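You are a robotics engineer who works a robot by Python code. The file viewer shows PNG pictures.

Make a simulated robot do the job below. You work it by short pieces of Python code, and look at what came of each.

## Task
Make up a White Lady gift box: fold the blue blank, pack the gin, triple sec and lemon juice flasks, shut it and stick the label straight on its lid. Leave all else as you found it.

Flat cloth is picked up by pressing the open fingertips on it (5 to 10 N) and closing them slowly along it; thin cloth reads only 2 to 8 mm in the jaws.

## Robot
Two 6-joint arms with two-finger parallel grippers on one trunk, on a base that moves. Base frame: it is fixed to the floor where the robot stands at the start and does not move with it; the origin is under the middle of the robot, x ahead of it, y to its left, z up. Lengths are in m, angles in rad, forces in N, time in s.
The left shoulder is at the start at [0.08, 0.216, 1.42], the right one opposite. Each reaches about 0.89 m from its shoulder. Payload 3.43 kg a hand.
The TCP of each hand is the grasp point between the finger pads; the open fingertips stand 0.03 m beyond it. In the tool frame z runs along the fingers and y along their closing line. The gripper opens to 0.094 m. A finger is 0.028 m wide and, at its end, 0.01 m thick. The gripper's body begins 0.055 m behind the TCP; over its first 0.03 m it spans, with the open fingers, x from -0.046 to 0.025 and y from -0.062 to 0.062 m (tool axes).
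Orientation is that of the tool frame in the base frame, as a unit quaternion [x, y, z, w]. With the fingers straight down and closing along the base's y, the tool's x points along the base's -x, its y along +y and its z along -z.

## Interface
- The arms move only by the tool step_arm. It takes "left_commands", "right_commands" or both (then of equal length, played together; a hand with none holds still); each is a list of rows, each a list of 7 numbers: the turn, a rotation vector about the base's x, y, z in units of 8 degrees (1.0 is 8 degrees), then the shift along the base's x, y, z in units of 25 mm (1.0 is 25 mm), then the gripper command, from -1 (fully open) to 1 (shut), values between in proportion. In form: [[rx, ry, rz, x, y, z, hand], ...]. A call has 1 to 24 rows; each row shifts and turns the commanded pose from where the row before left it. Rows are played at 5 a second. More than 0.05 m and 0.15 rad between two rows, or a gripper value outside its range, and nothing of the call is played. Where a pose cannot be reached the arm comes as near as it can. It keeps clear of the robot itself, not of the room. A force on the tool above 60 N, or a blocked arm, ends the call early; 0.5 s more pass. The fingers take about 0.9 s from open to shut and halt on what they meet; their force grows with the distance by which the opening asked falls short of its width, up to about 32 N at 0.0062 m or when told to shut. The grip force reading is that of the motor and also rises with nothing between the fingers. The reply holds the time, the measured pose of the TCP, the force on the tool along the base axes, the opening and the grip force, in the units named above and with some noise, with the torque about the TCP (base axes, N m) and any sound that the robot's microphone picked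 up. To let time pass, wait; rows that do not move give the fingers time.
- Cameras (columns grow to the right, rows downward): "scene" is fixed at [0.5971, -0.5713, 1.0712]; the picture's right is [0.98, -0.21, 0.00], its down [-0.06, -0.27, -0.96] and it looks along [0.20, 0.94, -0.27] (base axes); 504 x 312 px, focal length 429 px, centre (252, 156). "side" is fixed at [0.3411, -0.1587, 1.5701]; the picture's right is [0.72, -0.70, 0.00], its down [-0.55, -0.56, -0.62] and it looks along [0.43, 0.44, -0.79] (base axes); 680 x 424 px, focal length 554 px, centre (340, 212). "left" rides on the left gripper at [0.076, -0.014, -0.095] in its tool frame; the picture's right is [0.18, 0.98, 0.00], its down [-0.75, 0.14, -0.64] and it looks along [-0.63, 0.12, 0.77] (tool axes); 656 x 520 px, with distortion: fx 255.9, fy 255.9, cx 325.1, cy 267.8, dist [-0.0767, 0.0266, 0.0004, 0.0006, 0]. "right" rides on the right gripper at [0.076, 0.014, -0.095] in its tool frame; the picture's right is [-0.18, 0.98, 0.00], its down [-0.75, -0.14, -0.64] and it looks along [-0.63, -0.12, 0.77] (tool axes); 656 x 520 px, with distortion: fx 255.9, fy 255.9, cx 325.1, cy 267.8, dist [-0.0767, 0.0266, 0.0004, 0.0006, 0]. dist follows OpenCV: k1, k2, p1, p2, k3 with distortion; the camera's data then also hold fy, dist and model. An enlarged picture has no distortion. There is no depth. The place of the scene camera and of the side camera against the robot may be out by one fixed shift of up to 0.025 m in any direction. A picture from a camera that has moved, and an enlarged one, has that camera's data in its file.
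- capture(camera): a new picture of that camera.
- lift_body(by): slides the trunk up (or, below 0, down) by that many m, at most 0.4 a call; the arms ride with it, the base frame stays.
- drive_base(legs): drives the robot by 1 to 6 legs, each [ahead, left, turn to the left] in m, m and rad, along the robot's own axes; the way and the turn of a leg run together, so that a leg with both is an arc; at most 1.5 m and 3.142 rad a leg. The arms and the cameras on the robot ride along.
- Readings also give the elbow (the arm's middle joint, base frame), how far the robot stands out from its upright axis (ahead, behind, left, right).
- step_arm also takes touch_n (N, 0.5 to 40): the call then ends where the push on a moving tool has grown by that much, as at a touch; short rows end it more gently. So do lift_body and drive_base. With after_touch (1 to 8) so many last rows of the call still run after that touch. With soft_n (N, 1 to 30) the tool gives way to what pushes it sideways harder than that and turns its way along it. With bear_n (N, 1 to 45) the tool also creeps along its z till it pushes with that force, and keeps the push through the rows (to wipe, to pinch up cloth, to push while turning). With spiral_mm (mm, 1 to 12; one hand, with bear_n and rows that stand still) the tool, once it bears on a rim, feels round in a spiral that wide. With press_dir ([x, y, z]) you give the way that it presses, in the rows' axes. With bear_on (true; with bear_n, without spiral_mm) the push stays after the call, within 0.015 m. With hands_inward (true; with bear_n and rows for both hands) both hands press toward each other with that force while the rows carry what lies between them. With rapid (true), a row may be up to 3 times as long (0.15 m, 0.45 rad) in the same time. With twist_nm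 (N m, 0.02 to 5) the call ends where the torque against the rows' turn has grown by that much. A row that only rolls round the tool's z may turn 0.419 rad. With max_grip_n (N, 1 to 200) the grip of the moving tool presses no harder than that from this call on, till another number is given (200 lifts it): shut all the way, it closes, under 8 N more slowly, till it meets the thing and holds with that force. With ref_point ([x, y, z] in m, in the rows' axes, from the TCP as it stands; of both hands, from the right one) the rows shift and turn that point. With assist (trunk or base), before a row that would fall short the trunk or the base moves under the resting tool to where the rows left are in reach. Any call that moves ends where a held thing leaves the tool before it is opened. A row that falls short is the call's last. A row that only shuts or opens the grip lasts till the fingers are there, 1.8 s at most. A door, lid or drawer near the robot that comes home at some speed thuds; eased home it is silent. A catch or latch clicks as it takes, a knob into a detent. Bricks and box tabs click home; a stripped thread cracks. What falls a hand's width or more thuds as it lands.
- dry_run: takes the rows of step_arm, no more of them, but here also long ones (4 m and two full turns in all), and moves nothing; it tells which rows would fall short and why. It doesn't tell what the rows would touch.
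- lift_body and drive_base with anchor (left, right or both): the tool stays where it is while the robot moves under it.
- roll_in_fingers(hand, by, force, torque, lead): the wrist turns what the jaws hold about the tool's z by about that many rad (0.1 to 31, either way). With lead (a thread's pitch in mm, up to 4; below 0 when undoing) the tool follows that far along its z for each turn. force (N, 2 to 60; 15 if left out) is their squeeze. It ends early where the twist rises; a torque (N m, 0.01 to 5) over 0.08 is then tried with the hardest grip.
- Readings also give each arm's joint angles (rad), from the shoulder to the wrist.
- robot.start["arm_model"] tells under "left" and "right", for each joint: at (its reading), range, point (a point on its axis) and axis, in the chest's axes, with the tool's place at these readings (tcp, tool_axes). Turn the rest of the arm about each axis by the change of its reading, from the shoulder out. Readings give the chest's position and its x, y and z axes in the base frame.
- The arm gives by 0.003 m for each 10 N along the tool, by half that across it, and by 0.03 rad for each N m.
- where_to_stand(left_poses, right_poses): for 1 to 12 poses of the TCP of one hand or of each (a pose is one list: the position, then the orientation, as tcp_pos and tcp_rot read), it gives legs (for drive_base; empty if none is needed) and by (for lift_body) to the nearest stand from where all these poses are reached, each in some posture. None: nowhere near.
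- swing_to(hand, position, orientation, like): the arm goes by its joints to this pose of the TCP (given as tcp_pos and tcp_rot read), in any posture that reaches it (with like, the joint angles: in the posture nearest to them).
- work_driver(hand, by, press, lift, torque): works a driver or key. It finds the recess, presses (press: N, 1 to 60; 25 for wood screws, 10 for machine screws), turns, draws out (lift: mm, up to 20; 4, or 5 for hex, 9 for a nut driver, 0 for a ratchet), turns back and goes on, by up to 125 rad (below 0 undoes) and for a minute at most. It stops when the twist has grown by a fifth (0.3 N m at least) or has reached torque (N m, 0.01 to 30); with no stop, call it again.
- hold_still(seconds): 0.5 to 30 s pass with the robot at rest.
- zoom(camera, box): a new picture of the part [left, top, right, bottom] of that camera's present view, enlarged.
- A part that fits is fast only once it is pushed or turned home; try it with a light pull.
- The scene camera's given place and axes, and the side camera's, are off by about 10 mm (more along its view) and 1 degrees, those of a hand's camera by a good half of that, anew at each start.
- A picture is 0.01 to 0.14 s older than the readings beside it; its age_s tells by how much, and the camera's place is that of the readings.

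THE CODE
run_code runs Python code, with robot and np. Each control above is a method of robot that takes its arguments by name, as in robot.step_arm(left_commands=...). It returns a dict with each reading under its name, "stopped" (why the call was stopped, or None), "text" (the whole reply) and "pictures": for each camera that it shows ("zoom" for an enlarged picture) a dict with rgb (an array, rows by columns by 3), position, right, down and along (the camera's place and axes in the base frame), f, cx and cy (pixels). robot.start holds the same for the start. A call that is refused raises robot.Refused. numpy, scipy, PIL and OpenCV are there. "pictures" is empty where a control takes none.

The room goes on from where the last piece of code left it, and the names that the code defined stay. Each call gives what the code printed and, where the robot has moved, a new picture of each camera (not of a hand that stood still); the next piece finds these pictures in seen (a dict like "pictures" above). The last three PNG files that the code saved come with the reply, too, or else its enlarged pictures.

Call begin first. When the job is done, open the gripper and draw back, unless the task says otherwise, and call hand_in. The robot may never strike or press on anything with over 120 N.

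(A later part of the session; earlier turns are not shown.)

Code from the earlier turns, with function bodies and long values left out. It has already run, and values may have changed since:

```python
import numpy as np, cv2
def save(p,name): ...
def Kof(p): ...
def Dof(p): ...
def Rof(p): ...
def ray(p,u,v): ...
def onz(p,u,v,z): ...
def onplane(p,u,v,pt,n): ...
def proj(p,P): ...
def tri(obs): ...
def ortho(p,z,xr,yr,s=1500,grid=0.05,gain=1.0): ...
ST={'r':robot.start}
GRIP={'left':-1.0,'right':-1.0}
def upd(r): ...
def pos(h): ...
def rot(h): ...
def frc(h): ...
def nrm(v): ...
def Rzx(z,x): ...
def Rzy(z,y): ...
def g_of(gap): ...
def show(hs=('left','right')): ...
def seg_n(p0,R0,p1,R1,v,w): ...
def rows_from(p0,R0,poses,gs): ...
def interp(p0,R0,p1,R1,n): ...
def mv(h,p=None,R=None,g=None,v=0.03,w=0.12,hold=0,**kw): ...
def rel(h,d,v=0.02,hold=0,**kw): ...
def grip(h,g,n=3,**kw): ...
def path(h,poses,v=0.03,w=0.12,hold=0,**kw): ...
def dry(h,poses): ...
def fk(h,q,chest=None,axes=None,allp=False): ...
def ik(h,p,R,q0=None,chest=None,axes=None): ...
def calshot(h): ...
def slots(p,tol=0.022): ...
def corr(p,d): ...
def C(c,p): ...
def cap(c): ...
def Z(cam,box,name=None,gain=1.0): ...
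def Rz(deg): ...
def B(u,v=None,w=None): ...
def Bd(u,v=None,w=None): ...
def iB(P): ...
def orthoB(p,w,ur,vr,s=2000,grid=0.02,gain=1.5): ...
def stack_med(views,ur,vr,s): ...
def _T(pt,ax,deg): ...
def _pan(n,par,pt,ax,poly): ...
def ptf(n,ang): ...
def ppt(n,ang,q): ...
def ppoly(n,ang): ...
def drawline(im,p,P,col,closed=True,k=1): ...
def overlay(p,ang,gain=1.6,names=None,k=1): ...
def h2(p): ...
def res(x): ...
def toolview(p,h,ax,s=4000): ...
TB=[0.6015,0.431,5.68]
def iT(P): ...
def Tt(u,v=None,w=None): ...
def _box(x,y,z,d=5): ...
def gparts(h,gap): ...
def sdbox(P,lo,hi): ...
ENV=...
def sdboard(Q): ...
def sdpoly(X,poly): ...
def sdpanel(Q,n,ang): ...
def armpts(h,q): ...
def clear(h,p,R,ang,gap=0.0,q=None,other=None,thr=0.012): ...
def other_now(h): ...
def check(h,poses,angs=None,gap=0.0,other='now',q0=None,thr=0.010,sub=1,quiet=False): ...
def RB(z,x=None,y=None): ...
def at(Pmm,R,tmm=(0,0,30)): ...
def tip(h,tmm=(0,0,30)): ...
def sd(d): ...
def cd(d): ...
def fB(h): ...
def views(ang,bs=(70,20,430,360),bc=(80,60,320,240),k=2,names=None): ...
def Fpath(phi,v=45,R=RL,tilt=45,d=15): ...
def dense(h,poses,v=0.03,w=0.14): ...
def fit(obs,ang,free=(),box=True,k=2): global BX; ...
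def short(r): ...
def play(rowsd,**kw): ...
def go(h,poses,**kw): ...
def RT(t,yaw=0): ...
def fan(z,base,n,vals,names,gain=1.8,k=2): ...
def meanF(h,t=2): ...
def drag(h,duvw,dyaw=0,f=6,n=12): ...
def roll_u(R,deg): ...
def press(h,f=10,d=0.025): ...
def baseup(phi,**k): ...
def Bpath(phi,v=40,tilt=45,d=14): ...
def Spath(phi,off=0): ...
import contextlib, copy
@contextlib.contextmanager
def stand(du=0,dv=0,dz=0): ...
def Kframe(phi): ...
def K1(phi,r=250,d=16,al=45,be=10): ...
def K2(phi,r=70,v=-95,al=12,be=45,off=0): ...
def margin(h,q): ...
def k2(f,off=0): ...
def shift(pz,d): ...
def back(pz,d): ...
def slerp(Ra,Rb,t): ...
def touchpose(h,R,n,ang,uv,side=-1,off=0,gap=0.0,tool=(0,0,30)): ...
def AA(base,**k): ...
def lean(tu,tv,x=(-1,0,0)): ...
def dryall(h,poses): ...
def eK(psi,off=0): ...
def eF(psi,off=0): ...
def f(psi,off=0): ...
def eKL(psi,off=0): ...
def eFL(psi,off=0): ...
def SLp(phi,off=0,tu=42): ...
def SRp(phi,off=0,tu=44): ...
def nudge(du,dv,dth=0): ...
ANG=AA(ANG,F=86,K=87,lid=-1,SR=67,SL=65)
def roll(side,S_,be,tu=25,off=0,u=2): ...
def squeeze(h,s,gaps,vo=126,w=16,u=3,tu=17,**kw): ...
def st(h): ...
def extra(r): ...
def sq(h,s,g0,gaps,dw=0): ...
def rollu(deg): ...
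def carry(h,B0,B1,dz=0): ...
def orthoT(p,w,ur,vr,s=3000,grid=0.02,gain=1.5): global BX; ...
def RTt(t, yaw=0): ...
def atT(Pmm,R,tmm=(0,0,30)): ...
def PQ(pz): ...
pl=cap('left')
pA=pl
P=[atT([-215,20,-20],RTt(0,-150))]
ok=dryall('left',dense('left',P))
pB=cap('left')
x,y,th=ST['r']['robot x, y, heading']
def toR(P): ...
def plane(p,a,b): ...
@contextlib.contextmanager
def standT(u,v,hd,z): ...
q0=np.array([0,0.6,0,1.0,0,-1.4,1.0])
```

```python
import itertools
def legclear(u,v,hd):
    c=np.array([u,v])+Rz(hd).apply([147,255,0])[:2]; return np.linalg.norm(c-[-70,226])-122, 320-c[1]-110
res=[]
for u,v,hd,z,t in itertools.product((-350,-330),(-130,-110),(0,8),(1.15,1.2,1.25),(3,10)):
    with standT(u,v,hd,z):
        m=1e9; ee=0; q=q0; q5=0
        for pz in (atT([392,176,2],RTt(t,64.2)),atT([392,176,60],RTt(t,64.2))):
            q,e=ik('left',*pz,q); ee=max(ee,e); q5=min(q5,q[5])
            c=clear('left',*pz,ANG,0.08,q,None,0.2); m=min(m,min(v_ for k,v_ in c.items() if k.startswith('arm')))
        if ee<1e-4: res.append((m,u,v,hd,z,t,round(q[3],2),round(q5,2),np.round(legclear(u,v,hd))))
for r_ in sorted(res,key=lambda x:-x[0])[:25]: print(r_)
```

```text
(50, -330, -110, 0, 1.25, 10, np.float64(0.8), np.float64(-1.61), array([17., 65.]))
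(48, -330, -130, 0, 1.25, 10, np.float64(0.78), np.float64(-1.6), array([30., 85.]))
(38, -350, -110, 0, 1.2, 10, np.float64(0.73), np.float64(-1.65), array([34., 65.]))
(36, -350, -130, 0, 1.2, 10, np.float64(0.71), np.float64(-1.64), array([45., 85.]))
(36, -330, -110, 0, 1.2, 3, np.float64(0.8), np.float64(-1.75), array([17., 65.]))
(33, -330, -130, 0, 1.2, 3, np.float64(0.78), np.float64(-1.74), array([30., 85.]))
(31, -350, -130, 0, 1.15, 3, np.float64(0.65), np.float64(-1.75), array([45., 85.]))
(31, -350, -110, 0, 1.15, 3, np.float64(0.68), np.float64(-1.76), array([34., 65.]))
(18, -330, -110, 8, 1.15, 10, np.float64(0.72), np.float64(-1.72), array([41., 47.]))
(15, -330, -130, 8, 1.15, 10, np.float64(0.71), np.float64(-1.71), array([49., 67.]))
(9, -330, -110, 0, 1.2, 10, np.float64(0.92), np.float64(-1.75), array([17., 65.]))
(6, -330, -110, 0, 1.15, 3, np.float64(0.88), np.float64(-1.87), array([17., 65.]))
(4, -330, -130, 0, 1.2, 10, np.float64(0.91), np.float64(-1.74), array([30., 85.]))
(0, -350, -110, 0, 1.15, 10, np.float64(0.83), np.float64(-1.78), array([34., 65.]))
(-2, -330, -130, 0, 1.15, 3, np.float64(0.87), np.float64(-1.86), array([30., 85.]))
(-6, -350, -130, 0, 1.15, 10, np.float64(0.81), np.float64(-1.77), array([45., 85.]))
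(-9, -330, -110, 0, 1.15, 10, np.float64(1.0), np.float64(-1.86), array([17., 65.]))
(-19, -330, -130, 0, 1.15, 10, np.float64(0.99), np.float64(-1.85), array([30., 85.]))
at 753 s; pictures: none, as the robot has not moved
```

```python
def base_now():
    x,y,th=ST['r']['robot x, y, heading']; c=iT([x,y,0])*1000; return c[0],c[1],np.degrees(th)-TB[2]
def ride(pz,b0,b1,dz=0):
    c0=Tt(b0[0]/1000,b0[1]/1000,0); c1=Tt(b1[0]/1000,b1[1]/1000,0); Rr=Rz(b1[2]-b0[2])
    return (c1+Rr.apply(pz[0]-c0)+[0,0,dz],Rr*pz[1])
def ridecheck(stands,poses=None,thr=0.06,ang=None):
    """stands: list of (u,v,hd,z)"""
    b0=base_now(); z0=ST['r']['chest position'][2]; prev=np.r_[b0,z0]
    poses=poses or {h:(pos(h),rot(h)) for h in ('left','right')}
    qs={h:ik(h,*poses[h])[0] for h in poses}
    for s in stands:
        out={}
        for t in (0.25,0.5,0.75,1):
            b=prev+(np.array(s,float)-prev)*t
            with standT(*b):
                for h in poses:
                    pz=ride(poses[h],b0,b[:3],b[3]-z0)
                    for k,v in clear(h,*pz,ang or ANG,0.094,qs[h],None,thr).items(): out[h[0]+':'+k]=min(v,out.get(h[0]+':'+k,999))
        print(s,{h:(iT(ride(poses[h],b0,s[:3],s[3]-z0)[0])*1000).round(0) for h in poses},out); prev=np.array(s,float)
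def drive_to(u=None,v=None,hd=None):
    b=base_now(); legs=[]
    if u is not None:
        d=Rz(-b[2]).apply([(u-b[0])/1000,(v-b[1])/1000,0]); legs.append([float(d[0]),float(d[1]),0.0])
    if hd is not None: legs.append([0.0,0.0,float(np.radians(hd-b[2]))])
    r=upd(robot.drive_base(legs=legs)); print('base',np.round(base_now(),1),r['stopped'],extra(r)); return r
def lift_to(z):
    r=upd(robot.lift_body(by=float(z-ST['r']['chest position'][2]))); print('chest',r['chest position'],r['stopped'],extra(r)); return r
PLf=[atT([-200,40,40],RTt(0,-150)),atT([-190,60,60],RTt(0,-75)),atT([-190,100,80],RTt(5,0)),atT([-120,210,290],RTt(55,10))]
PRt=[atT([-60,-330,330],RTt(60,5))]
check('left',PLf,ANG,gap=0.094,thr=0.03); check('right',PRt,ANG,gap=0.094,thr=0.03)
dryall('left',dense('left',PLf)); dryall('right',dense('right',PRt))
ridecheck([(-440,-132,13.5,1.357),(-440,-132,0,1.357),(-350,-130,0,1.357),(-350,-130,0,1.2)],{'left':PLf[-1],'right':PRt[-1]})
```

```text
0 B [-180.  140.   70.] err 0.000 [-0.4  -0.11  1.94  0.   -1.83 -2.46] {}
1 B [-170.  160.   90.] err 0.000 [-0.33 -0.08  1.97  0.   -1.89 -1.21] {}
2 B [-173.  200.  110.] err 0.000 [-0.21 -0.13  2.08  0.   -1.87 -0.03] {}
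3 B [-124.  306.  307.] err 0.000 [ 0.17 -0.2   2.54  0.19 -1.4  -0.17] {}
   way 0 err 0.023 [ 0.15 -0.44  0.    2.57 -0.04 -1.35  0.05]
   way 0 err 0.044 [ 0.29 -0.45  0.    2.57  0.13 -1.16 -0.11]
   way 0 err 0.056 [ 0.48 -0.42  0.    2.57  0.43 -1.05 -0.36]
0 B [ -66. -232.  345.] err 0.056 [ 0.48 -0.42  2.57  0.43 -1.05 -0.36] {}
every row is in reach
right hand would fall short: row 1, 2, 3, 4, 5 (row 1: joint 3 at its end (1 is at the shoulder); short by 0.03 m and 0.087 rad; no clear posture reaches the last pose from here; it does with the base -0.071 m ahead and 0.071 to the left; with assist the robot looks for a place from which the rows are in reach)
(-440, -132, 13.5, 1.357) {'left': array([-48., 208., 308.]), 'right': array([  10., -330.,  346.])} {'l:fing:wall': 51}
(-440, -132, 0, 1.357) {'left': array([ 21., 107., 308.]), 'right': array([ -48., -430.,  346.])} {'l:fing:tuck': 57}
(-350, -130, 0, 1.357) {'left': array([111., 109., 308.]), 'right': array([  42., -428.,  346.])} {'l:fing:tuck': 46}
(-350, -130, 0, 1.2) {'left': array([111., 109., 151.]), 'right': array([  42., -428.,  189.])} {'l:fing:lid': 40, 'l:fing:tuck': 45, 'l:fing:wL': -1, 'l:body:tuck': 58, 'l:body:wL': -1, 'l:body:lid': 52, 'l:wrist:wL': 55}
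at 753 s; pictures: scene, side
```

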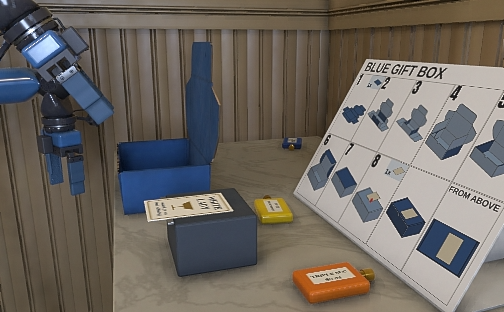

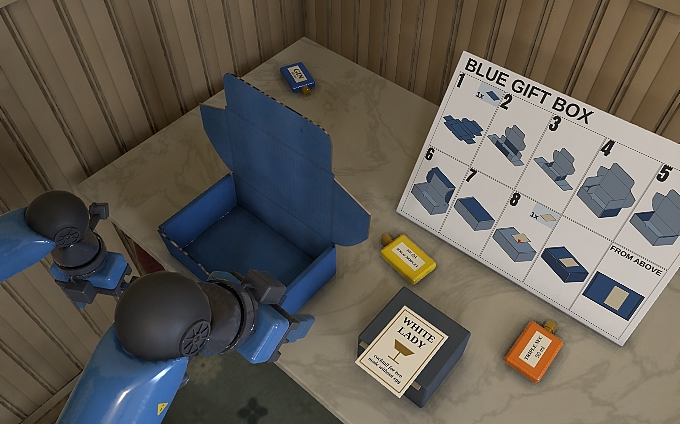

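```python
PRt=[atT([-40,-330,230],RTt(45,5)),atT([40,-350,330],RTt(65,5))]
PLf[-1]=atT([-120,190,280],RTt(55,10))
check('right',PRt,ANG,gap=0.094,thr=0.03)
ok=dryall('left',dense('left',PLf)) and dryall('right',dense('right',PRt))
ridecheck([(-440,-132,13.5,1.357),(-440,-132,0,1.357)],{'left':PLf[-1],'right':PRt[-1]})
if ok:
    go('left',PLf,v=0.035,w=0.14); GRIP['right']=-1; go('right',PRt,v=0.035,w=0.14)
    drive_to(-440,-132,0)
    ridecheck([(-350,-130,0,1.357),(-350,-130,0,1.2)],{'left':atT([30,190,290],RTt(55,5)),'right':(pos('right'),rot('right'))})
```

```text
0 B [ -41. -232.  251.] err 0.000 [ 0.32 -0.31  2.52  0.12 -1.43 -0.13] {}
1 B [  33. -252.  343.] err 0.000 [ 0.41 -0.13  2.49  0.24 -1.25 -0.19] {}
every row is in reach
every row is in reach
(-440, -132, 13.5, 1.357) {'left': array([-48., 188., 298.]), 'right': array([ 109., -351.,  344.])} {}
(-440, -132, 0, 1.357) {'left': array([ 16.,  87., 298.]), 'right': array([  43., -473.,  344.])} {'l:fing:tuck': 42}
base [-438.6 -133.9   -0. ] None []
(-350, -130, 0, 1.357) {'left': array([ 94., 192., 309.]), 'right': array([ 129., -470.,  347.])} {}
(-350, -130, 0, 1.2) {'left': array([ 94., 192., 152.]), 'right': array([ 129., -470.,  190.])} {'l:fing:wL': 50, 'r:cam:disp': 59, 'r:cam:label': 57}
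at 765 s; pictures: scene, right, left, side
```

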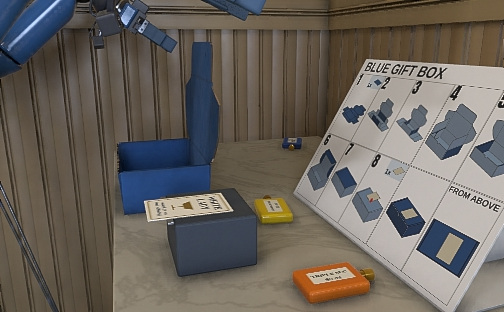

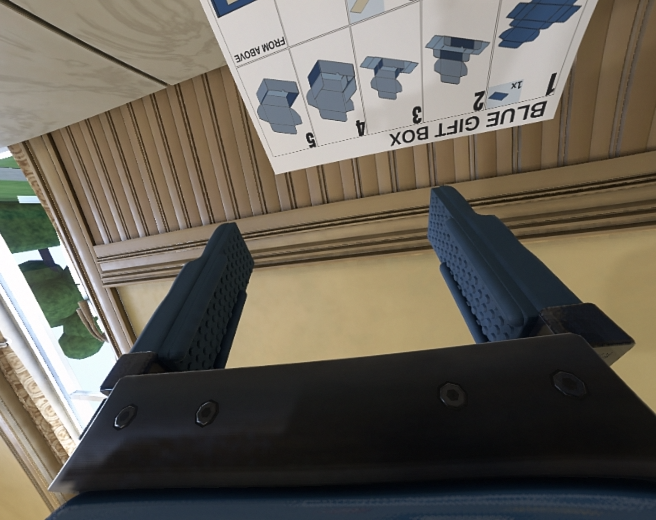

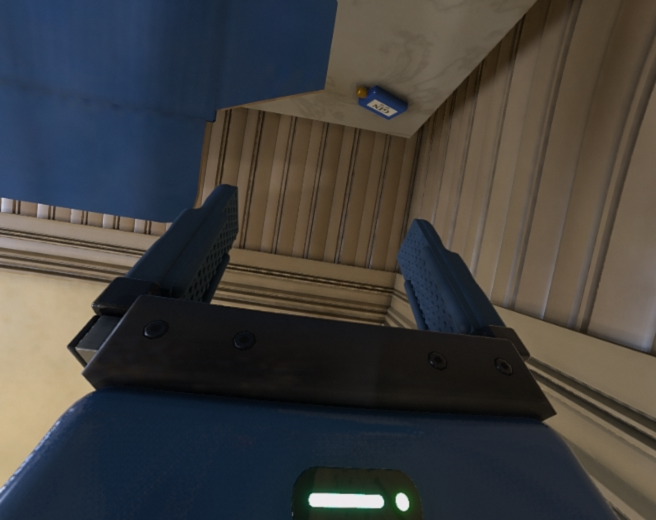

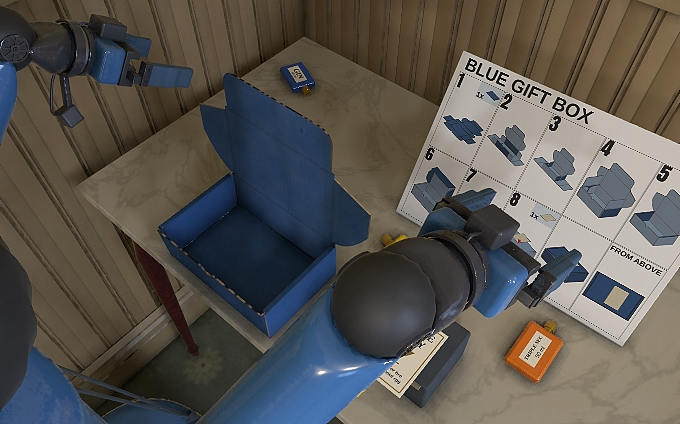

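```python
P=[atT([30,190,290],RTt(55,5))]
ok=dryall('left',dense('left',P)); 
P2=[(pos('right')+Rz(TB[2]).apply([0.02,0,0.04]),rot('right'))]; ok=ok and dryall('right',dense('right',P2))
if ok:
    go('left',P,v=0.035); go('right',P2)
    drive_to(-350,-130); lift_to(1.2)
    P=[atT([250,185,140],RTt(35,10)),atT([380,176,100],RTt(15,45)),atT([392,176,70],RTt(10,64.2))]
    check('left',P,ANG,gap=0.094,thr=0.04); print(dryall('left',dense('left',P)))
```

```text
every row is in reach
every row is in reach
base [-350.4 -132.4   -0.1] None []
chest [0.2645, 0.2654, 1.2026] None []
0 B [253. 282. 165.] err 0.000 [ 0.19  0.36  2.07  0.01 -1.83 -0.01] {'arm:wL': 38}
1 B [395. 271. 129.] err 0.000 [ 0.08  0.89  1.08 -0.17 -1.76  0.66] {'arm:wL': 8}
2 B [410. 271. 100.] err 0.000 [ 0.08  1.03  0.71 -0.15 -1.65  1.02] {}
every row is in reach
True
at 771 s; pictures: scene, right, left, side
```

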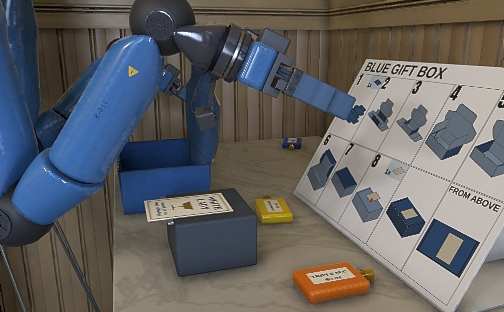

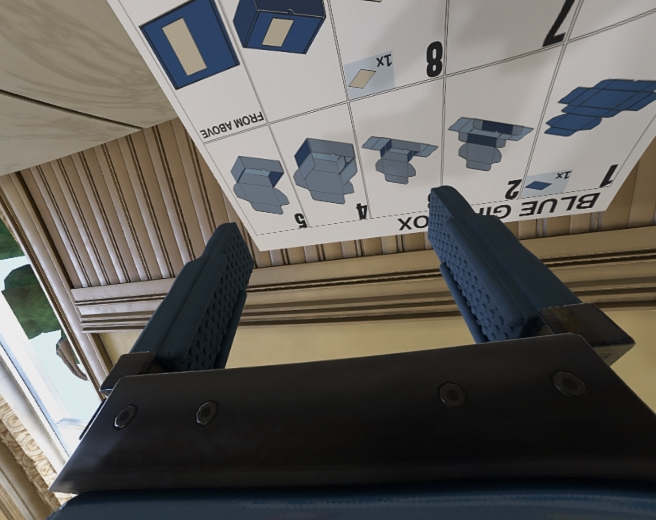

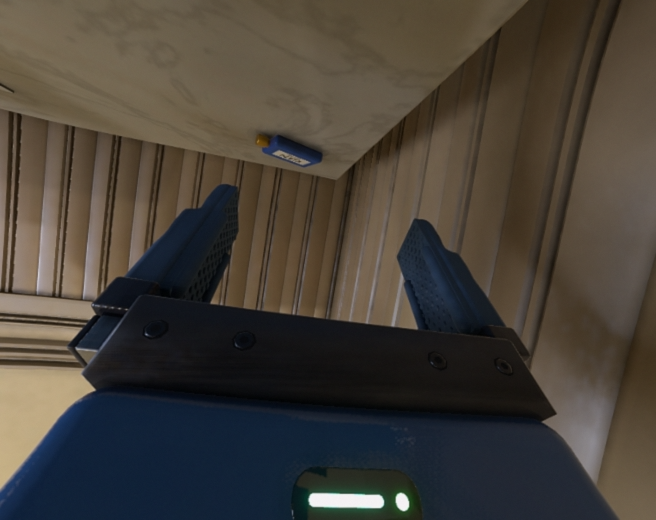

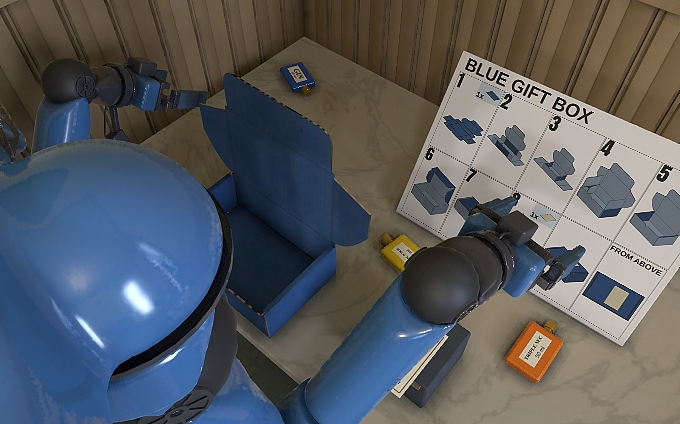

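```python
def minclear(h,poses,ang,gap=0.094,thr=0.04,other='now',v=0.02):
    q=ST['r'][h+'_joint angles']; out={}; em=0
    oth=other_now(h) if isinstance(other,str) else other
    for i,pz in enumerate(dense(h,poses,v=v,w=0.1)):
        q,e=ik(h,*pz,q); em=max(em,e)
        for k,v_ in clear(h,*pz,ang,gap,q,oth,thr).items(): 
            if v_<out.get(k,(999,))[0]: out[k]=(v_,i)
    print('maxerr %.4f'%em,out); return out
P=[atT([250,215,140],RTt(35,0)),atT([375,215,110],RTt(10,15)),atT([392,195,85],RTt(6,50)),atT([392,176,60],RTt(8,64.2))]
o=minclear('left',P,ANG); ok=dryall('left',dense('left',P))
if ok and min(v[0] for v in o.values())>20 if o else ok:
    go('left',P,v=0.025,w=0.1,hold=2); show(['left'])
    pl=cap('left'); save(orthoT(pl,0.015,(0.31,0.46),(0.09,0.26),s=4000,gain=2),'z1.png')
```

```text
maxerr 0.0000 {'arm:wL': (31, 12), 'fing:gin': (38, 24)}
every row is in reach
left p [0.9736 0.6413 0.8529] z [ 0.044  0.128 -0.991] x [-0.34 -0.93 -0.14] F [-0.6  0.3 -0.6] gap 0.0936 gf 0.0 q [ 0.09  1.05  0.    0.64 -0.12 -1.62  1.01]
t 776.1 stopped None ["left joints allow a turn about the tool's z of: [4.014, -1.92]"]
at 776 s; pictures: scene, left, side, z1.png
```

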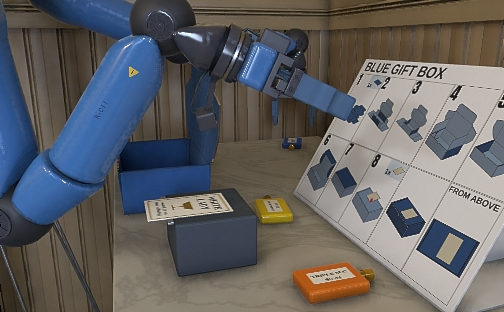

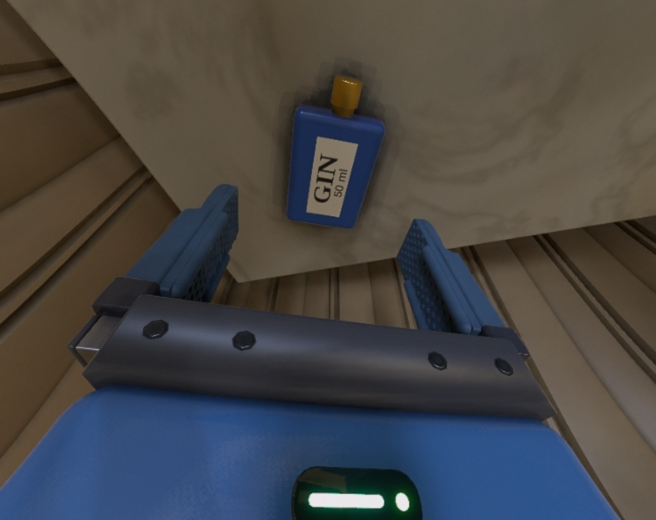

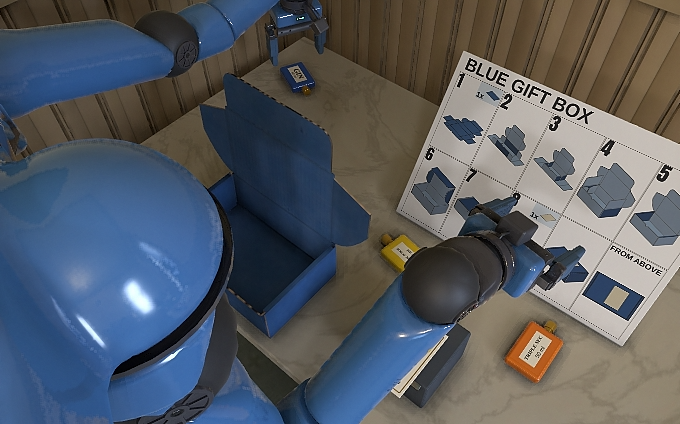

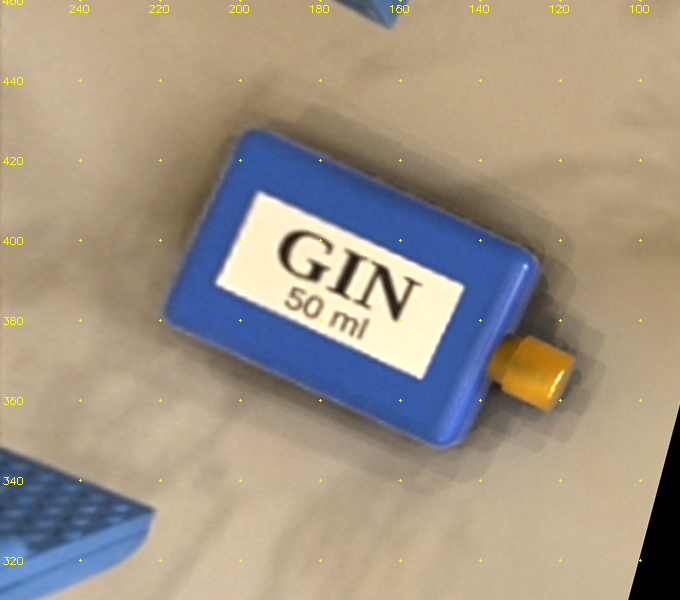

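```python
h='left'
GRIP[h]=g_of(0.08)
Rg=RTt(8,64.8)
go(h,[atT([388.5,173.5,25],Rg)],v=0.012,hold=2)
r=mv(h,*atT([388.5,173.5,1.5],Rg),v=0.004,hold=1,touch_n=4); print(iT(pos(h)+rot(h).apply([0,0,0.03]))*1000,r['stopped'])
grip(h,1,6,max_grip_n=22); show([h])
rel(h,[0,0,0.04],v=0.008,hold=3); show([h])
```

```text
[388.6276 173.8299   2.1889] None
left p [0.9693 0.637  0.7953] z [ 0.045  0.14  -0.989] x [-0.33 -0.93 -0.15] F [-1.6 -0.7  1.2] gap 0.0551 gf 18.3 q [ 0.09  1.06  0.    0.45 -0.13 -1.44  1.06]
t 782.6 stopped None ["left joints allow a turn about the tool's z of: [4.014, -1.92]"]
left p [0.9701 0.6375 0.833 ] z [ 0.045  0.14  -0.989] x [-0.33 -0.93 -0.15] F [-0.2 -0.6 -0.6] gap 0.0551 gf 18.7 q [ 0.09  1.03  0.    0.64 -0.13 -1.6   1.04]
t 784.3 stopped None ["left joints allow a turn about the tool's z of: [4.014, -1.92]"]
at 784 s; pictures: scene, left, side
```

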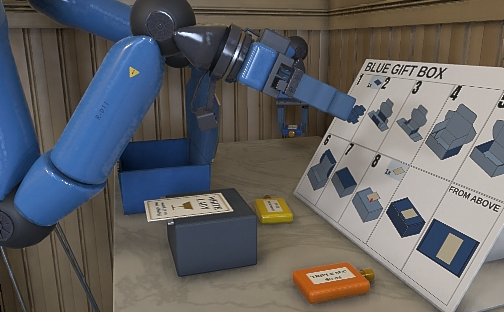

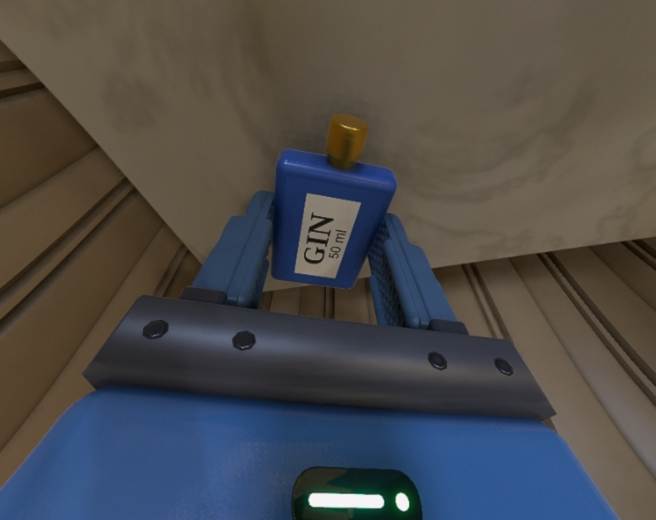

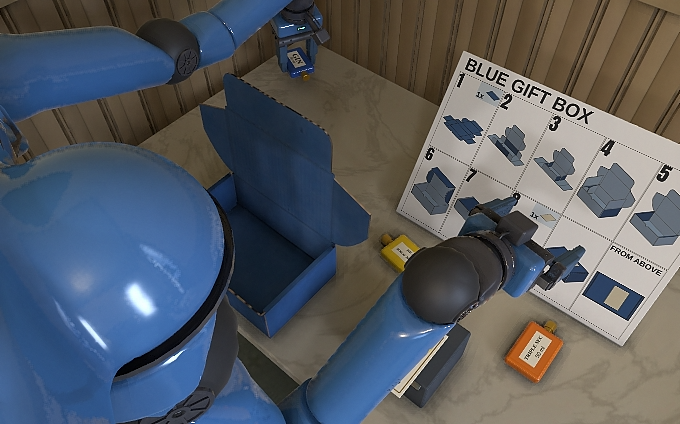

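```python
ENV.pop('gin')
P=[atT([392,195,85],RTt(6,50)),atT([375,215,110],RTt(10,15)),atT([250,215,140],RTt(35,0))]
o=minclear('left',P,ANG,gap=0.055); ok=dryall('left',dense('left',P))
assert ok
go('left',P,v=0.025,w=0.1)
ridecheck([(-350,-132,0,1.40),(-490,-130,0,1.40)],thr=0.04)
lift_to(1.40); drive_to(-490,-130)
P=[atT([-10,170,220],RTt(30,0)),at([5,120,135],RT(15)),at([12,62,115],RT(8.4))]
o=minclear('left',P,ANG,gap=0.055); ok=dryall('left',dense('left',P))
if ok: go('left',P,v=0.025,w=0.1,hold=2)
pl=cap('left'); save(overlay(pl,ANG,k=2,gain=2),'l.png'); st('left')
```

```text
maxerr 0.0000 {'arm:wL': (30, 10)}
every row is in reach
(-350, -132, 0, 1.4) {'left': array([233., 217., 364.]), 'right': array([ 150., -468.,  429.])} {}
(-490, -130, 0, 1.4) {'left': array([ 93., 219., 364.]), 'right': array([  10., -466.,  429.])} {}
chest [0.2664, 0.2658, 1.3974] None []
base [-496.1 -131.2    0.3] None []
maxerr 0.0000 {'fing:TL': (36, 21), 'fing:IL': (38, 21)}
every row is in reach
gap 0.0551 gf 18.6 [ 12.6  61.7 113.5] [ 0.6  0.1 -0.7] other [ 0.1  0.6 -0.5] []
at 797 s; pictures: scene, right, left, side, l.png
```

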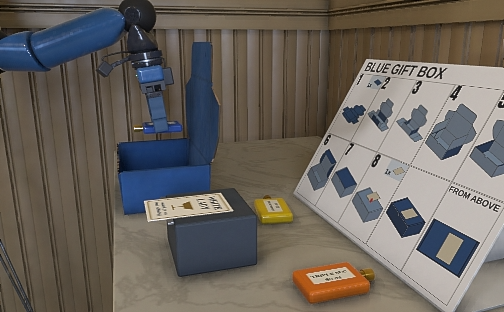

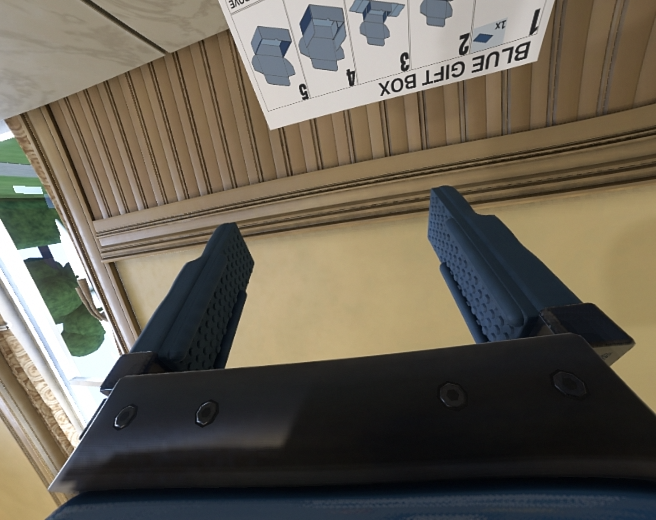

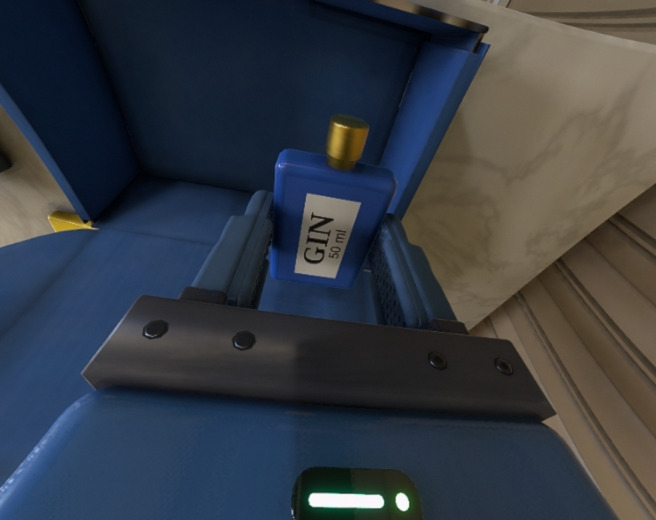

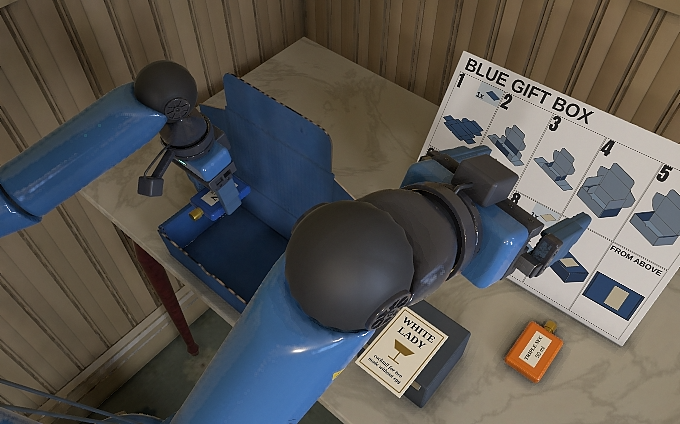

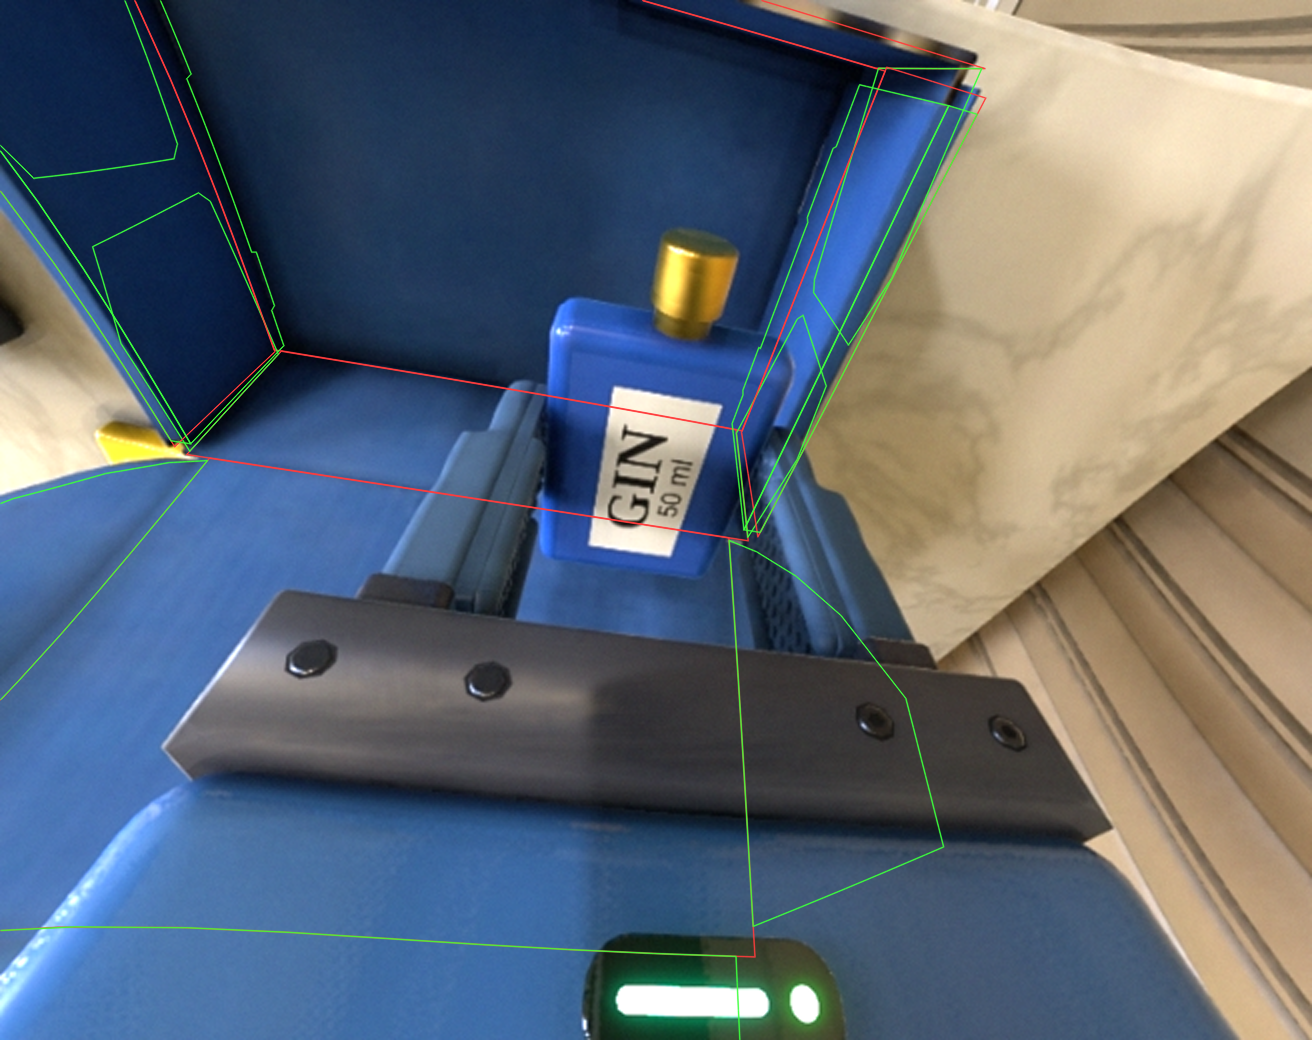

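```python
nudge(-1,-2)
go(h,[at([14,62,18],RT(8.4))],v=0.012,hold=2); st(h)
r=rel(h,[0,0,-0.018],v=0.0015,touch_n=2.5); st(h)
pl=cap('left'); save(overlay(pl,ANG,k=2,gain=2.5,names=['base']),'l.png')
```

```text
gap 0.0551 gf 18.1 [13.3 61.3 19. ] [ 0.6 -0.1 -1.2] other [ 0.4 -0.2 -0.7] []
STOP: stopped in row 10 (left hand): the force on the tool changed by as much as was asked; the commanded pose now lies on the row's line, as far along as t
gap 0.0551 gf 18.3 [12.4 62.7  5.7] [-0.8 -0.7  0.3] other [1.  0.2 0. ] ["stopped in row 10 (left hand): the force on the tool changed by as much as was asked; the commanded pose now lies on the row's line, as far along as the tool got"]
at 802 s; pictures: scene, left, side, l.png
```

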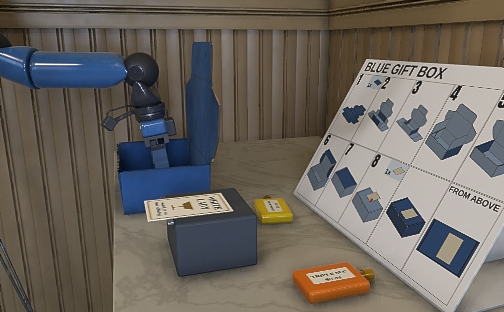

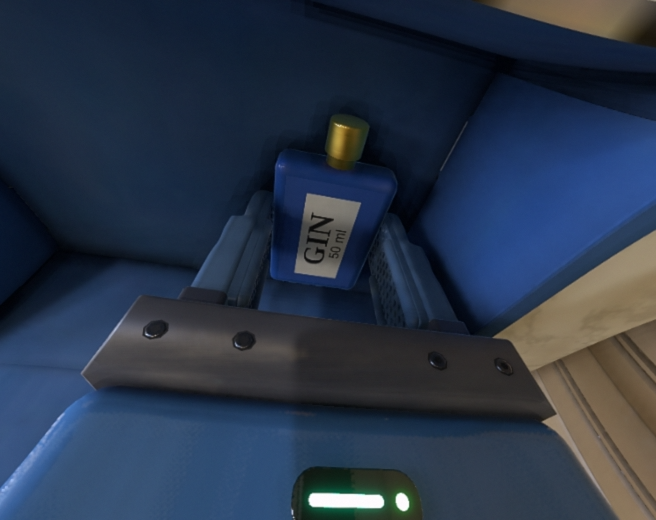

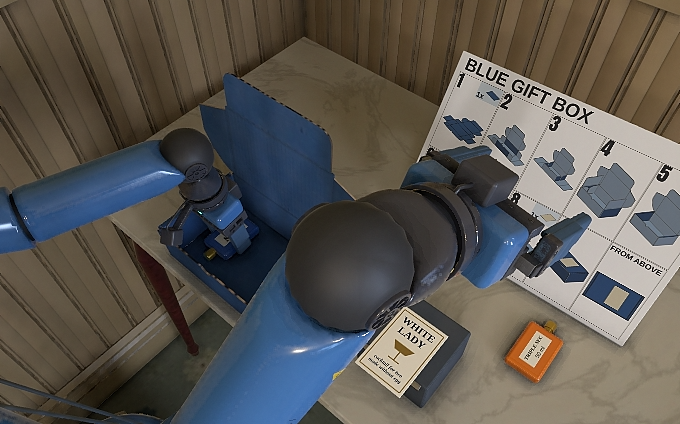

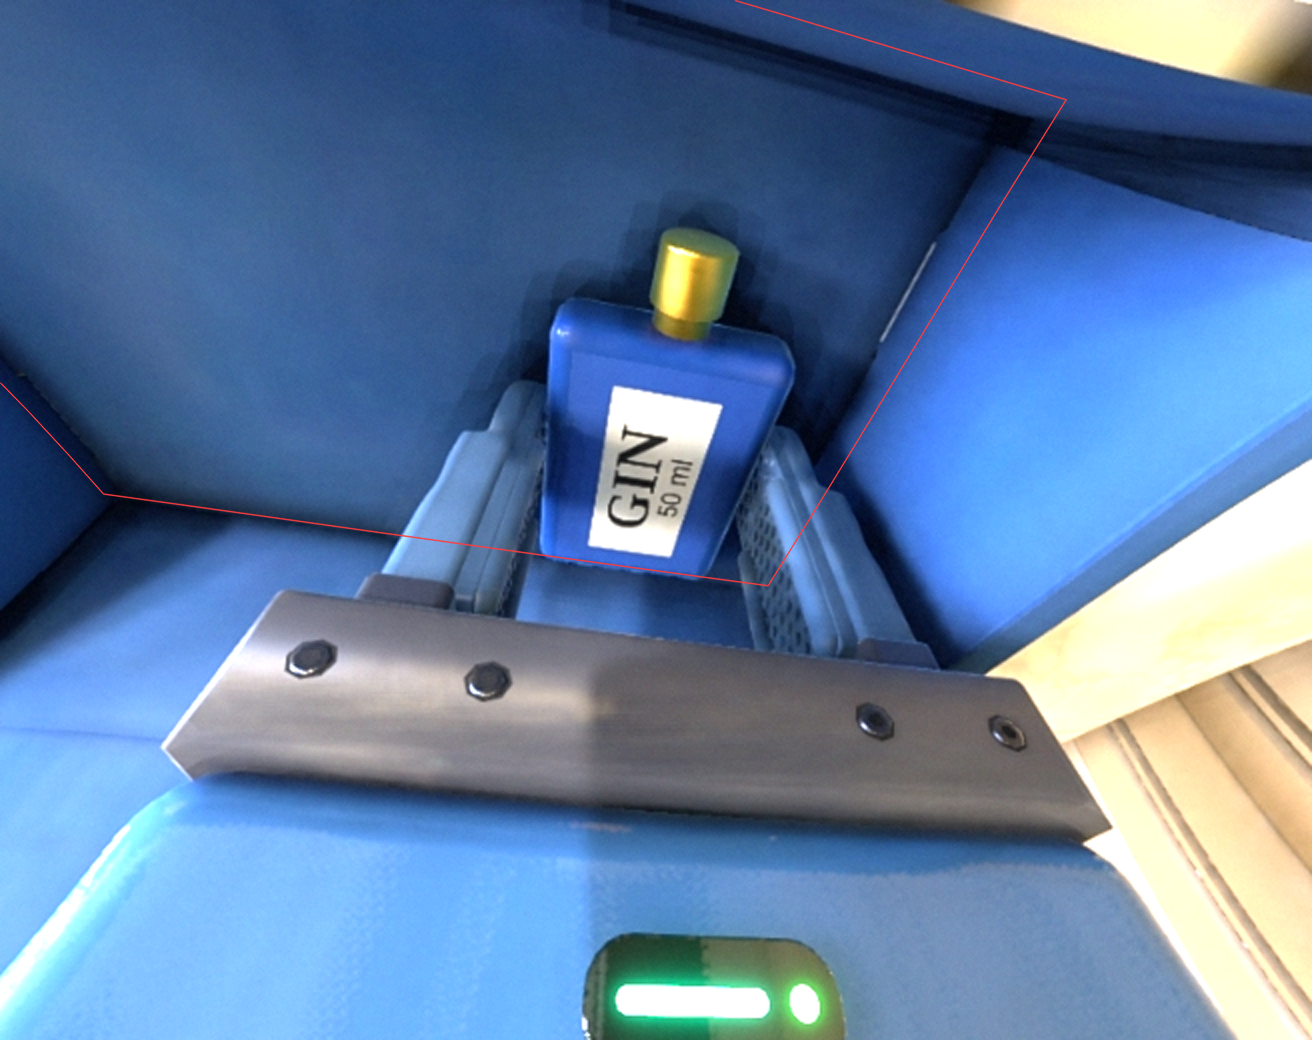

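```python
grip(h,g_of(0.063),5); st(h)
go(h,[at([13,62,110],RT(8.4))],v=0.012); 
GRIP[h]=-1
go(h,[at([-20,200,160],RT(25)),atT([-120,160,230],RTt(40,0))],v=0.03)
grip(h,-1,1,max_grip_n=200)
q0r=np.array([0,0.3,0,1.4,0,-1.5,0.0])
GO=lambda w,t=8: atT([144,-545,w],RTt(t,0)); GL=lambda w,t=8: atT([155.5,-301,w],RTt(t,81))
for s in ((-470,-200,0,1.38),(-450,-220,0,1.38),(-450,-220,0,1.42)):
    with standT(*s):
        print(s); check('right',[GO(2),GO(110),GL(2),GL(110),at([0,-62,110],RT(8)),at([0,-62,5],RT(8)),at([5,0,110],RT(8))],ANG,gap=0.08,other=None,q0=q0r,thr=0.03)
```

```text
gap 0.0634 gf 0.0 [12.5 62.7  5.5] [ 0.5 -0.6 -0.7] other [-0.4 -0.2  0.2] []
STOP: left hand out of reach, approached as far as the arm can: row 11 (row 11: the arm would meet the robot's body; short by 0.024 m and 0.052 rad)
left p [0.4641 0.5666 1.0033] z [ 0.595  0.061 -0.801] x [-0.8  -0.08 -0.6 ] F [ 0.1 -0.2  0.5] gap 0.0942 gf 0.2 q [ 0.35 -0.44  0.    2.49  0.21 -1.44 -0.32]
t 808.0 stopped None ["left hand out of reach, approached as far as the arm can: row 11 (row 11: the arm would meet the robot's body; short by 0.024 m and 0.052 rad)", "left joints allow a turn about the tool's z of: [2.618, -3.316]"]
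Traceback (most recent call last):
  File "code128", line 4, in <module>
    go(h,[at([-20,200,160],RT(25)),atT([-120,160,230],RTt(40,0))],v=0.03)
    ~~^^^^^^^^^^^^^^^^^^^^^^^^^^^^^^^^^^^^^^^^^^^^^^^^^^^^^^^^^^^^^^^^^^^
RuntimeError: short
at 808 s; pictures: scene, left, side
```

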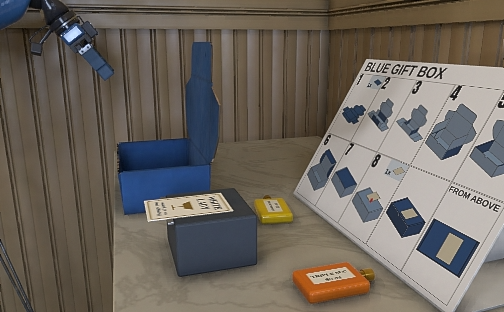

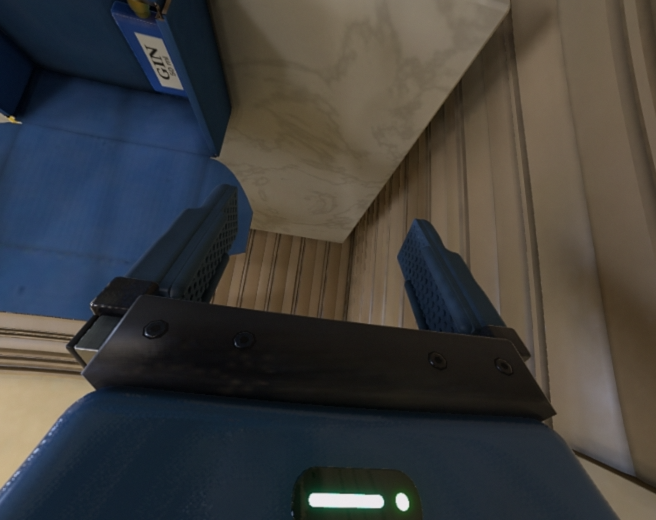

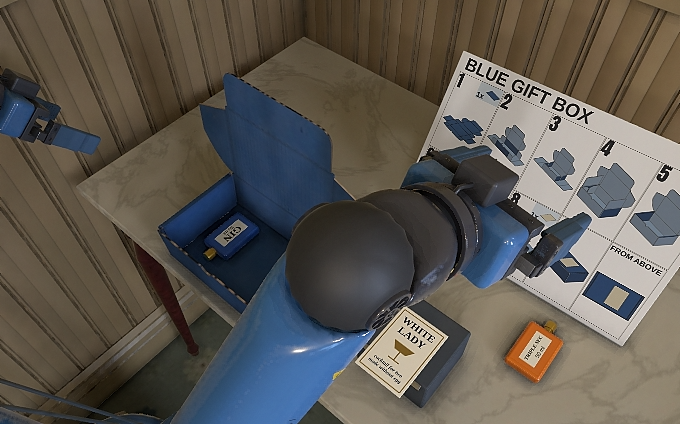

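```python
go('left',[atT([-85,160,205],RTt(35,0))],v=0.03,max_grip_n=200)
q0r=np.array([0,0.3,0,1.4,0,-1.5,0.0])
GO=lambda w,t=8: atT([144,-545,w],RTt(t,0)); GL=lambda w,t=8: atT([155.5,-301,w],RTt(t,81))
for s in ((-470,-200,0,1.38),(-450,-220,0,1.38),(-450,-220,0,1.42)):
    with standT(*s):
        print(s); check('right',[GO(2),GO(110),GL(2),GL(110),at([0,-62,110],RT(8)),at([0,-62,5],RT(8)),at([5,0,110],RT(8))],ANG,gap=0.08,other=None,q0=q0r,thr=0.03)
ridecheck([(-460,-210,0,1.39)])
```

```text
(-470, -200, 0, 1.38)
0 B [ 161. -443.   32.] err 0.000 [ 0.25  0.51  0.91  0.04 -1.28 -0.26] {'fing:table': 3, 'fing:apron': 28, 'fing:orange': 10}
1 B [ 161. -443.  140.] err 0.000 [ 0.25  0.48  1.3   0.03 -1.65 -0.25] {}
2 B [ 176. -203.   32.] err 0.000 [-0.15  0.65  0.66  0.14 -1.27 -1.3 ] {'fing:table': 3, 'fing:apron': 28, 'fing:lemon': 2, 'fing:board': 19, 'body:disp': 24}
3 B [ 176. -203.  140.] err 0.000 [-0.15  0.57  1.15  0.13 -1.68 -1.25] {}
4 B [ -4. -62. 140.] err 0.000 [-0.64  0.2   1.72 -0.09 -1.8   0.62] {'fing:TR': 28}
5 B [ -4. -62.  35.] err 0.000 [-0.64  0.18  1.41 -0.08 -1.48  0.65] {'fing:table': 6, 'fing:base': 3, 'fing:eFR': 7, 'fing:eKR': 5, 'fing:SR': 6, 'fing:TR': -1, 'fing:IR': -1, 'body:eFR': 15, 'body:eKR': 27, 'body:SR': 14, 'body:TR': 7, 'body:IR': 9}
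6 B [  1.  -0. 140.] err 0.000 [-0.74  0.32  1.55 -0.1  -1.76  0.72] {}
(-450, -220, 0, 1.38)
0 B [ 161. -443.   32.] err 0.000 [ 0.22  0.42  1.06  0.03 -1.34 -0.23] {'fing:table': 3, 'fing:apron': 28, 'fing:orange': 10}
1 B [ 161. -443.  140.] err 0.000 [ 0.22  0.41  1.42  0.03 -1.69 -0.22] {}
2 B [ 176. -203.   32.] err 0.000 [-0.19  0.57  0.81  0.13 -1.33 -1.25] {'fing:table': 3, 'fing:apron': 28, 'fing:lemon': 2, 'fing:board': 19, 'body:disp': 24}
3 B [ 176. -203.  140.] err 0.000 [-0.19  0.52  1.24  0.13 -1.71 -1.2 ] {}
4 B [ -4. -62. 140.] err 0.000 [-0.71  0.19  1.73 -0.09 -1.81  0.68] {'fing:TR': 28}
5 B [ -4. -62.  35.] err 0.000 [-0.71  0.17  1.42 -0.09 -1.49  0.71] {'fing:table': 6, 'fing:base': 3, 'fing:eFR': 7, 'fing:eKR': 5, 'fing:SR': 6, 'fing:TR': -1, 'fing:IR': -1, 'body:eFR': 15, 'body:eKR': 27, 'body:SR': 14, 'body:TR': 7, 'body:IR': 9}
6 B [  1.  -0. 140.] err 0.000 [-0.8   0.32  1.55 -0.1  -1.77  0.78] {}
(-450, -220, 0, 1.42)
0 B [ 161. -443.   32.] err 0.000 [ 0.22  0.46  0.85  0.03 -1.18 -0.23] {'fing:table': 3, 'fing:apron': 28, 'fing:orange': 10}
1 B [ 161. -443.  140.] err 0.000 [ 0.22  0.4   1.31  0.03 -1.57 -0.22] {}
2 B [ 176. -203.   32.] err 0.000 [-0.19  0.67  0.48  0.15 -1.11 -1.28] {'fing:table': 3, 'fing:apron': 28, 'fing:lemon': 2, 'fing:board': 19, 'body:disp': 24}
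3 B [ 176. -203.  140.] err 0.000 [-0.19  0.52  1.11  0.13 -1.58 -1.21] {}
4 B [ -4. -62. 140.] err 0.000 [-0.71  0.17  1.62 -0.09 -1.69  0.69] {'fing:TR': 28}
5 B [ -4. -62.  35.] err 0.000 [-0.71  0.19  1.27 -0.09 -1.36  0.72] {'fing:table': 6, 'fing:base': 3, 'fing:eFR': 7, 'fing:eKR': 5, 'fing:SR': 6, 'fing:TR': -1, 'fing:IR': -1, 'body:eFR': 15, 'body:eKR': 27, 'body:SR': 14, 'body:TR': 7, 'body:IR': 9}
6 B [  1.  -0. 140.] err 0.000 [-0.8   0.31  1.44 -0.1  -1.65  0.79] {}
(-460, -210, 0, 1.39) {'left': array([-70.,  76., 223.]), 'right': array([  40., -553.,  422.])} {}
at 809 s; pictures: scene, left, side
```

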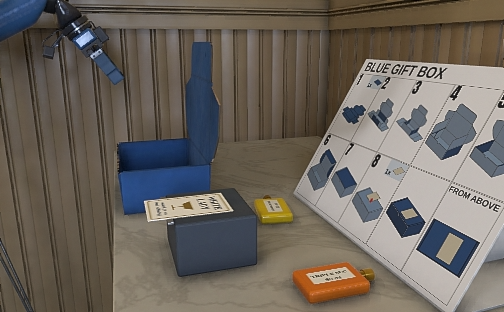

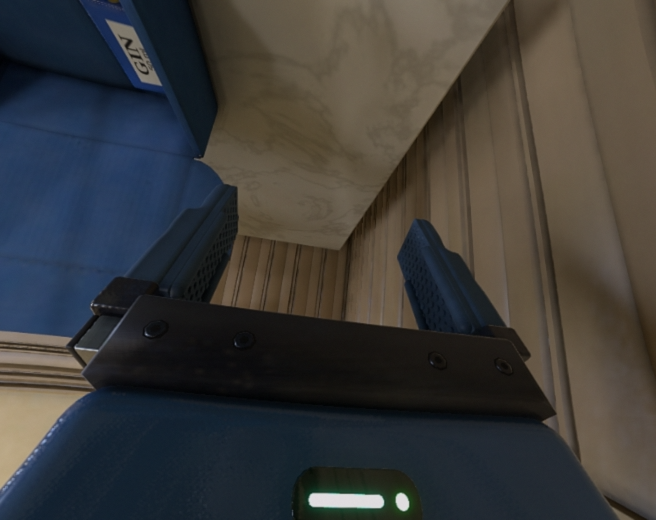

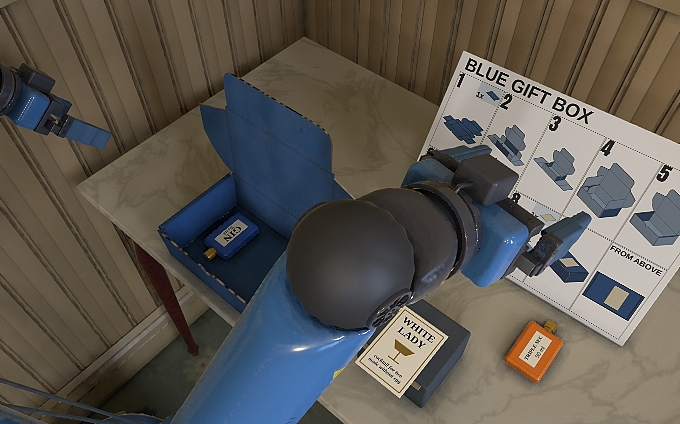

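```python
drive_to(-465,-205)
h='right'
P=[atT([100,-545,200],RTt(35,0)),GO(110,12),GO(60)]
o=minclear(h,P,ANG); ok=dryall(h,dense(h,P)); assert ok
go(h,P,v=0.03,w=0.12,hold=2); show([h])
pr=cap('right'); save(orthoT(pr,0.015,(0.07,0.23),(-0.63,-0.46),s=4000,gain=1.3),'z1.png')
```

```text
base [-462.3 -209.8   -0.1] None []
maxerr 0.0000 {}
every row is in reach
right p [ 0.7925 -0.0934  0.8534] z [ 0.141  0.017 -0.99 ] x [-0.98 -0.1  -0.14] F [ 0.3 -0.6 -0.1] gap 0.0935 gf 0.0 q [ 0.24  0.45  0.    1.15  0.04 -1.46 -0.24]
t 813.4 stopped None ["right joints allow a turn about the tool's z of: [3.142, -2.618]"]
at 813 s; pictures: scene, right, left, side, z1.png
```

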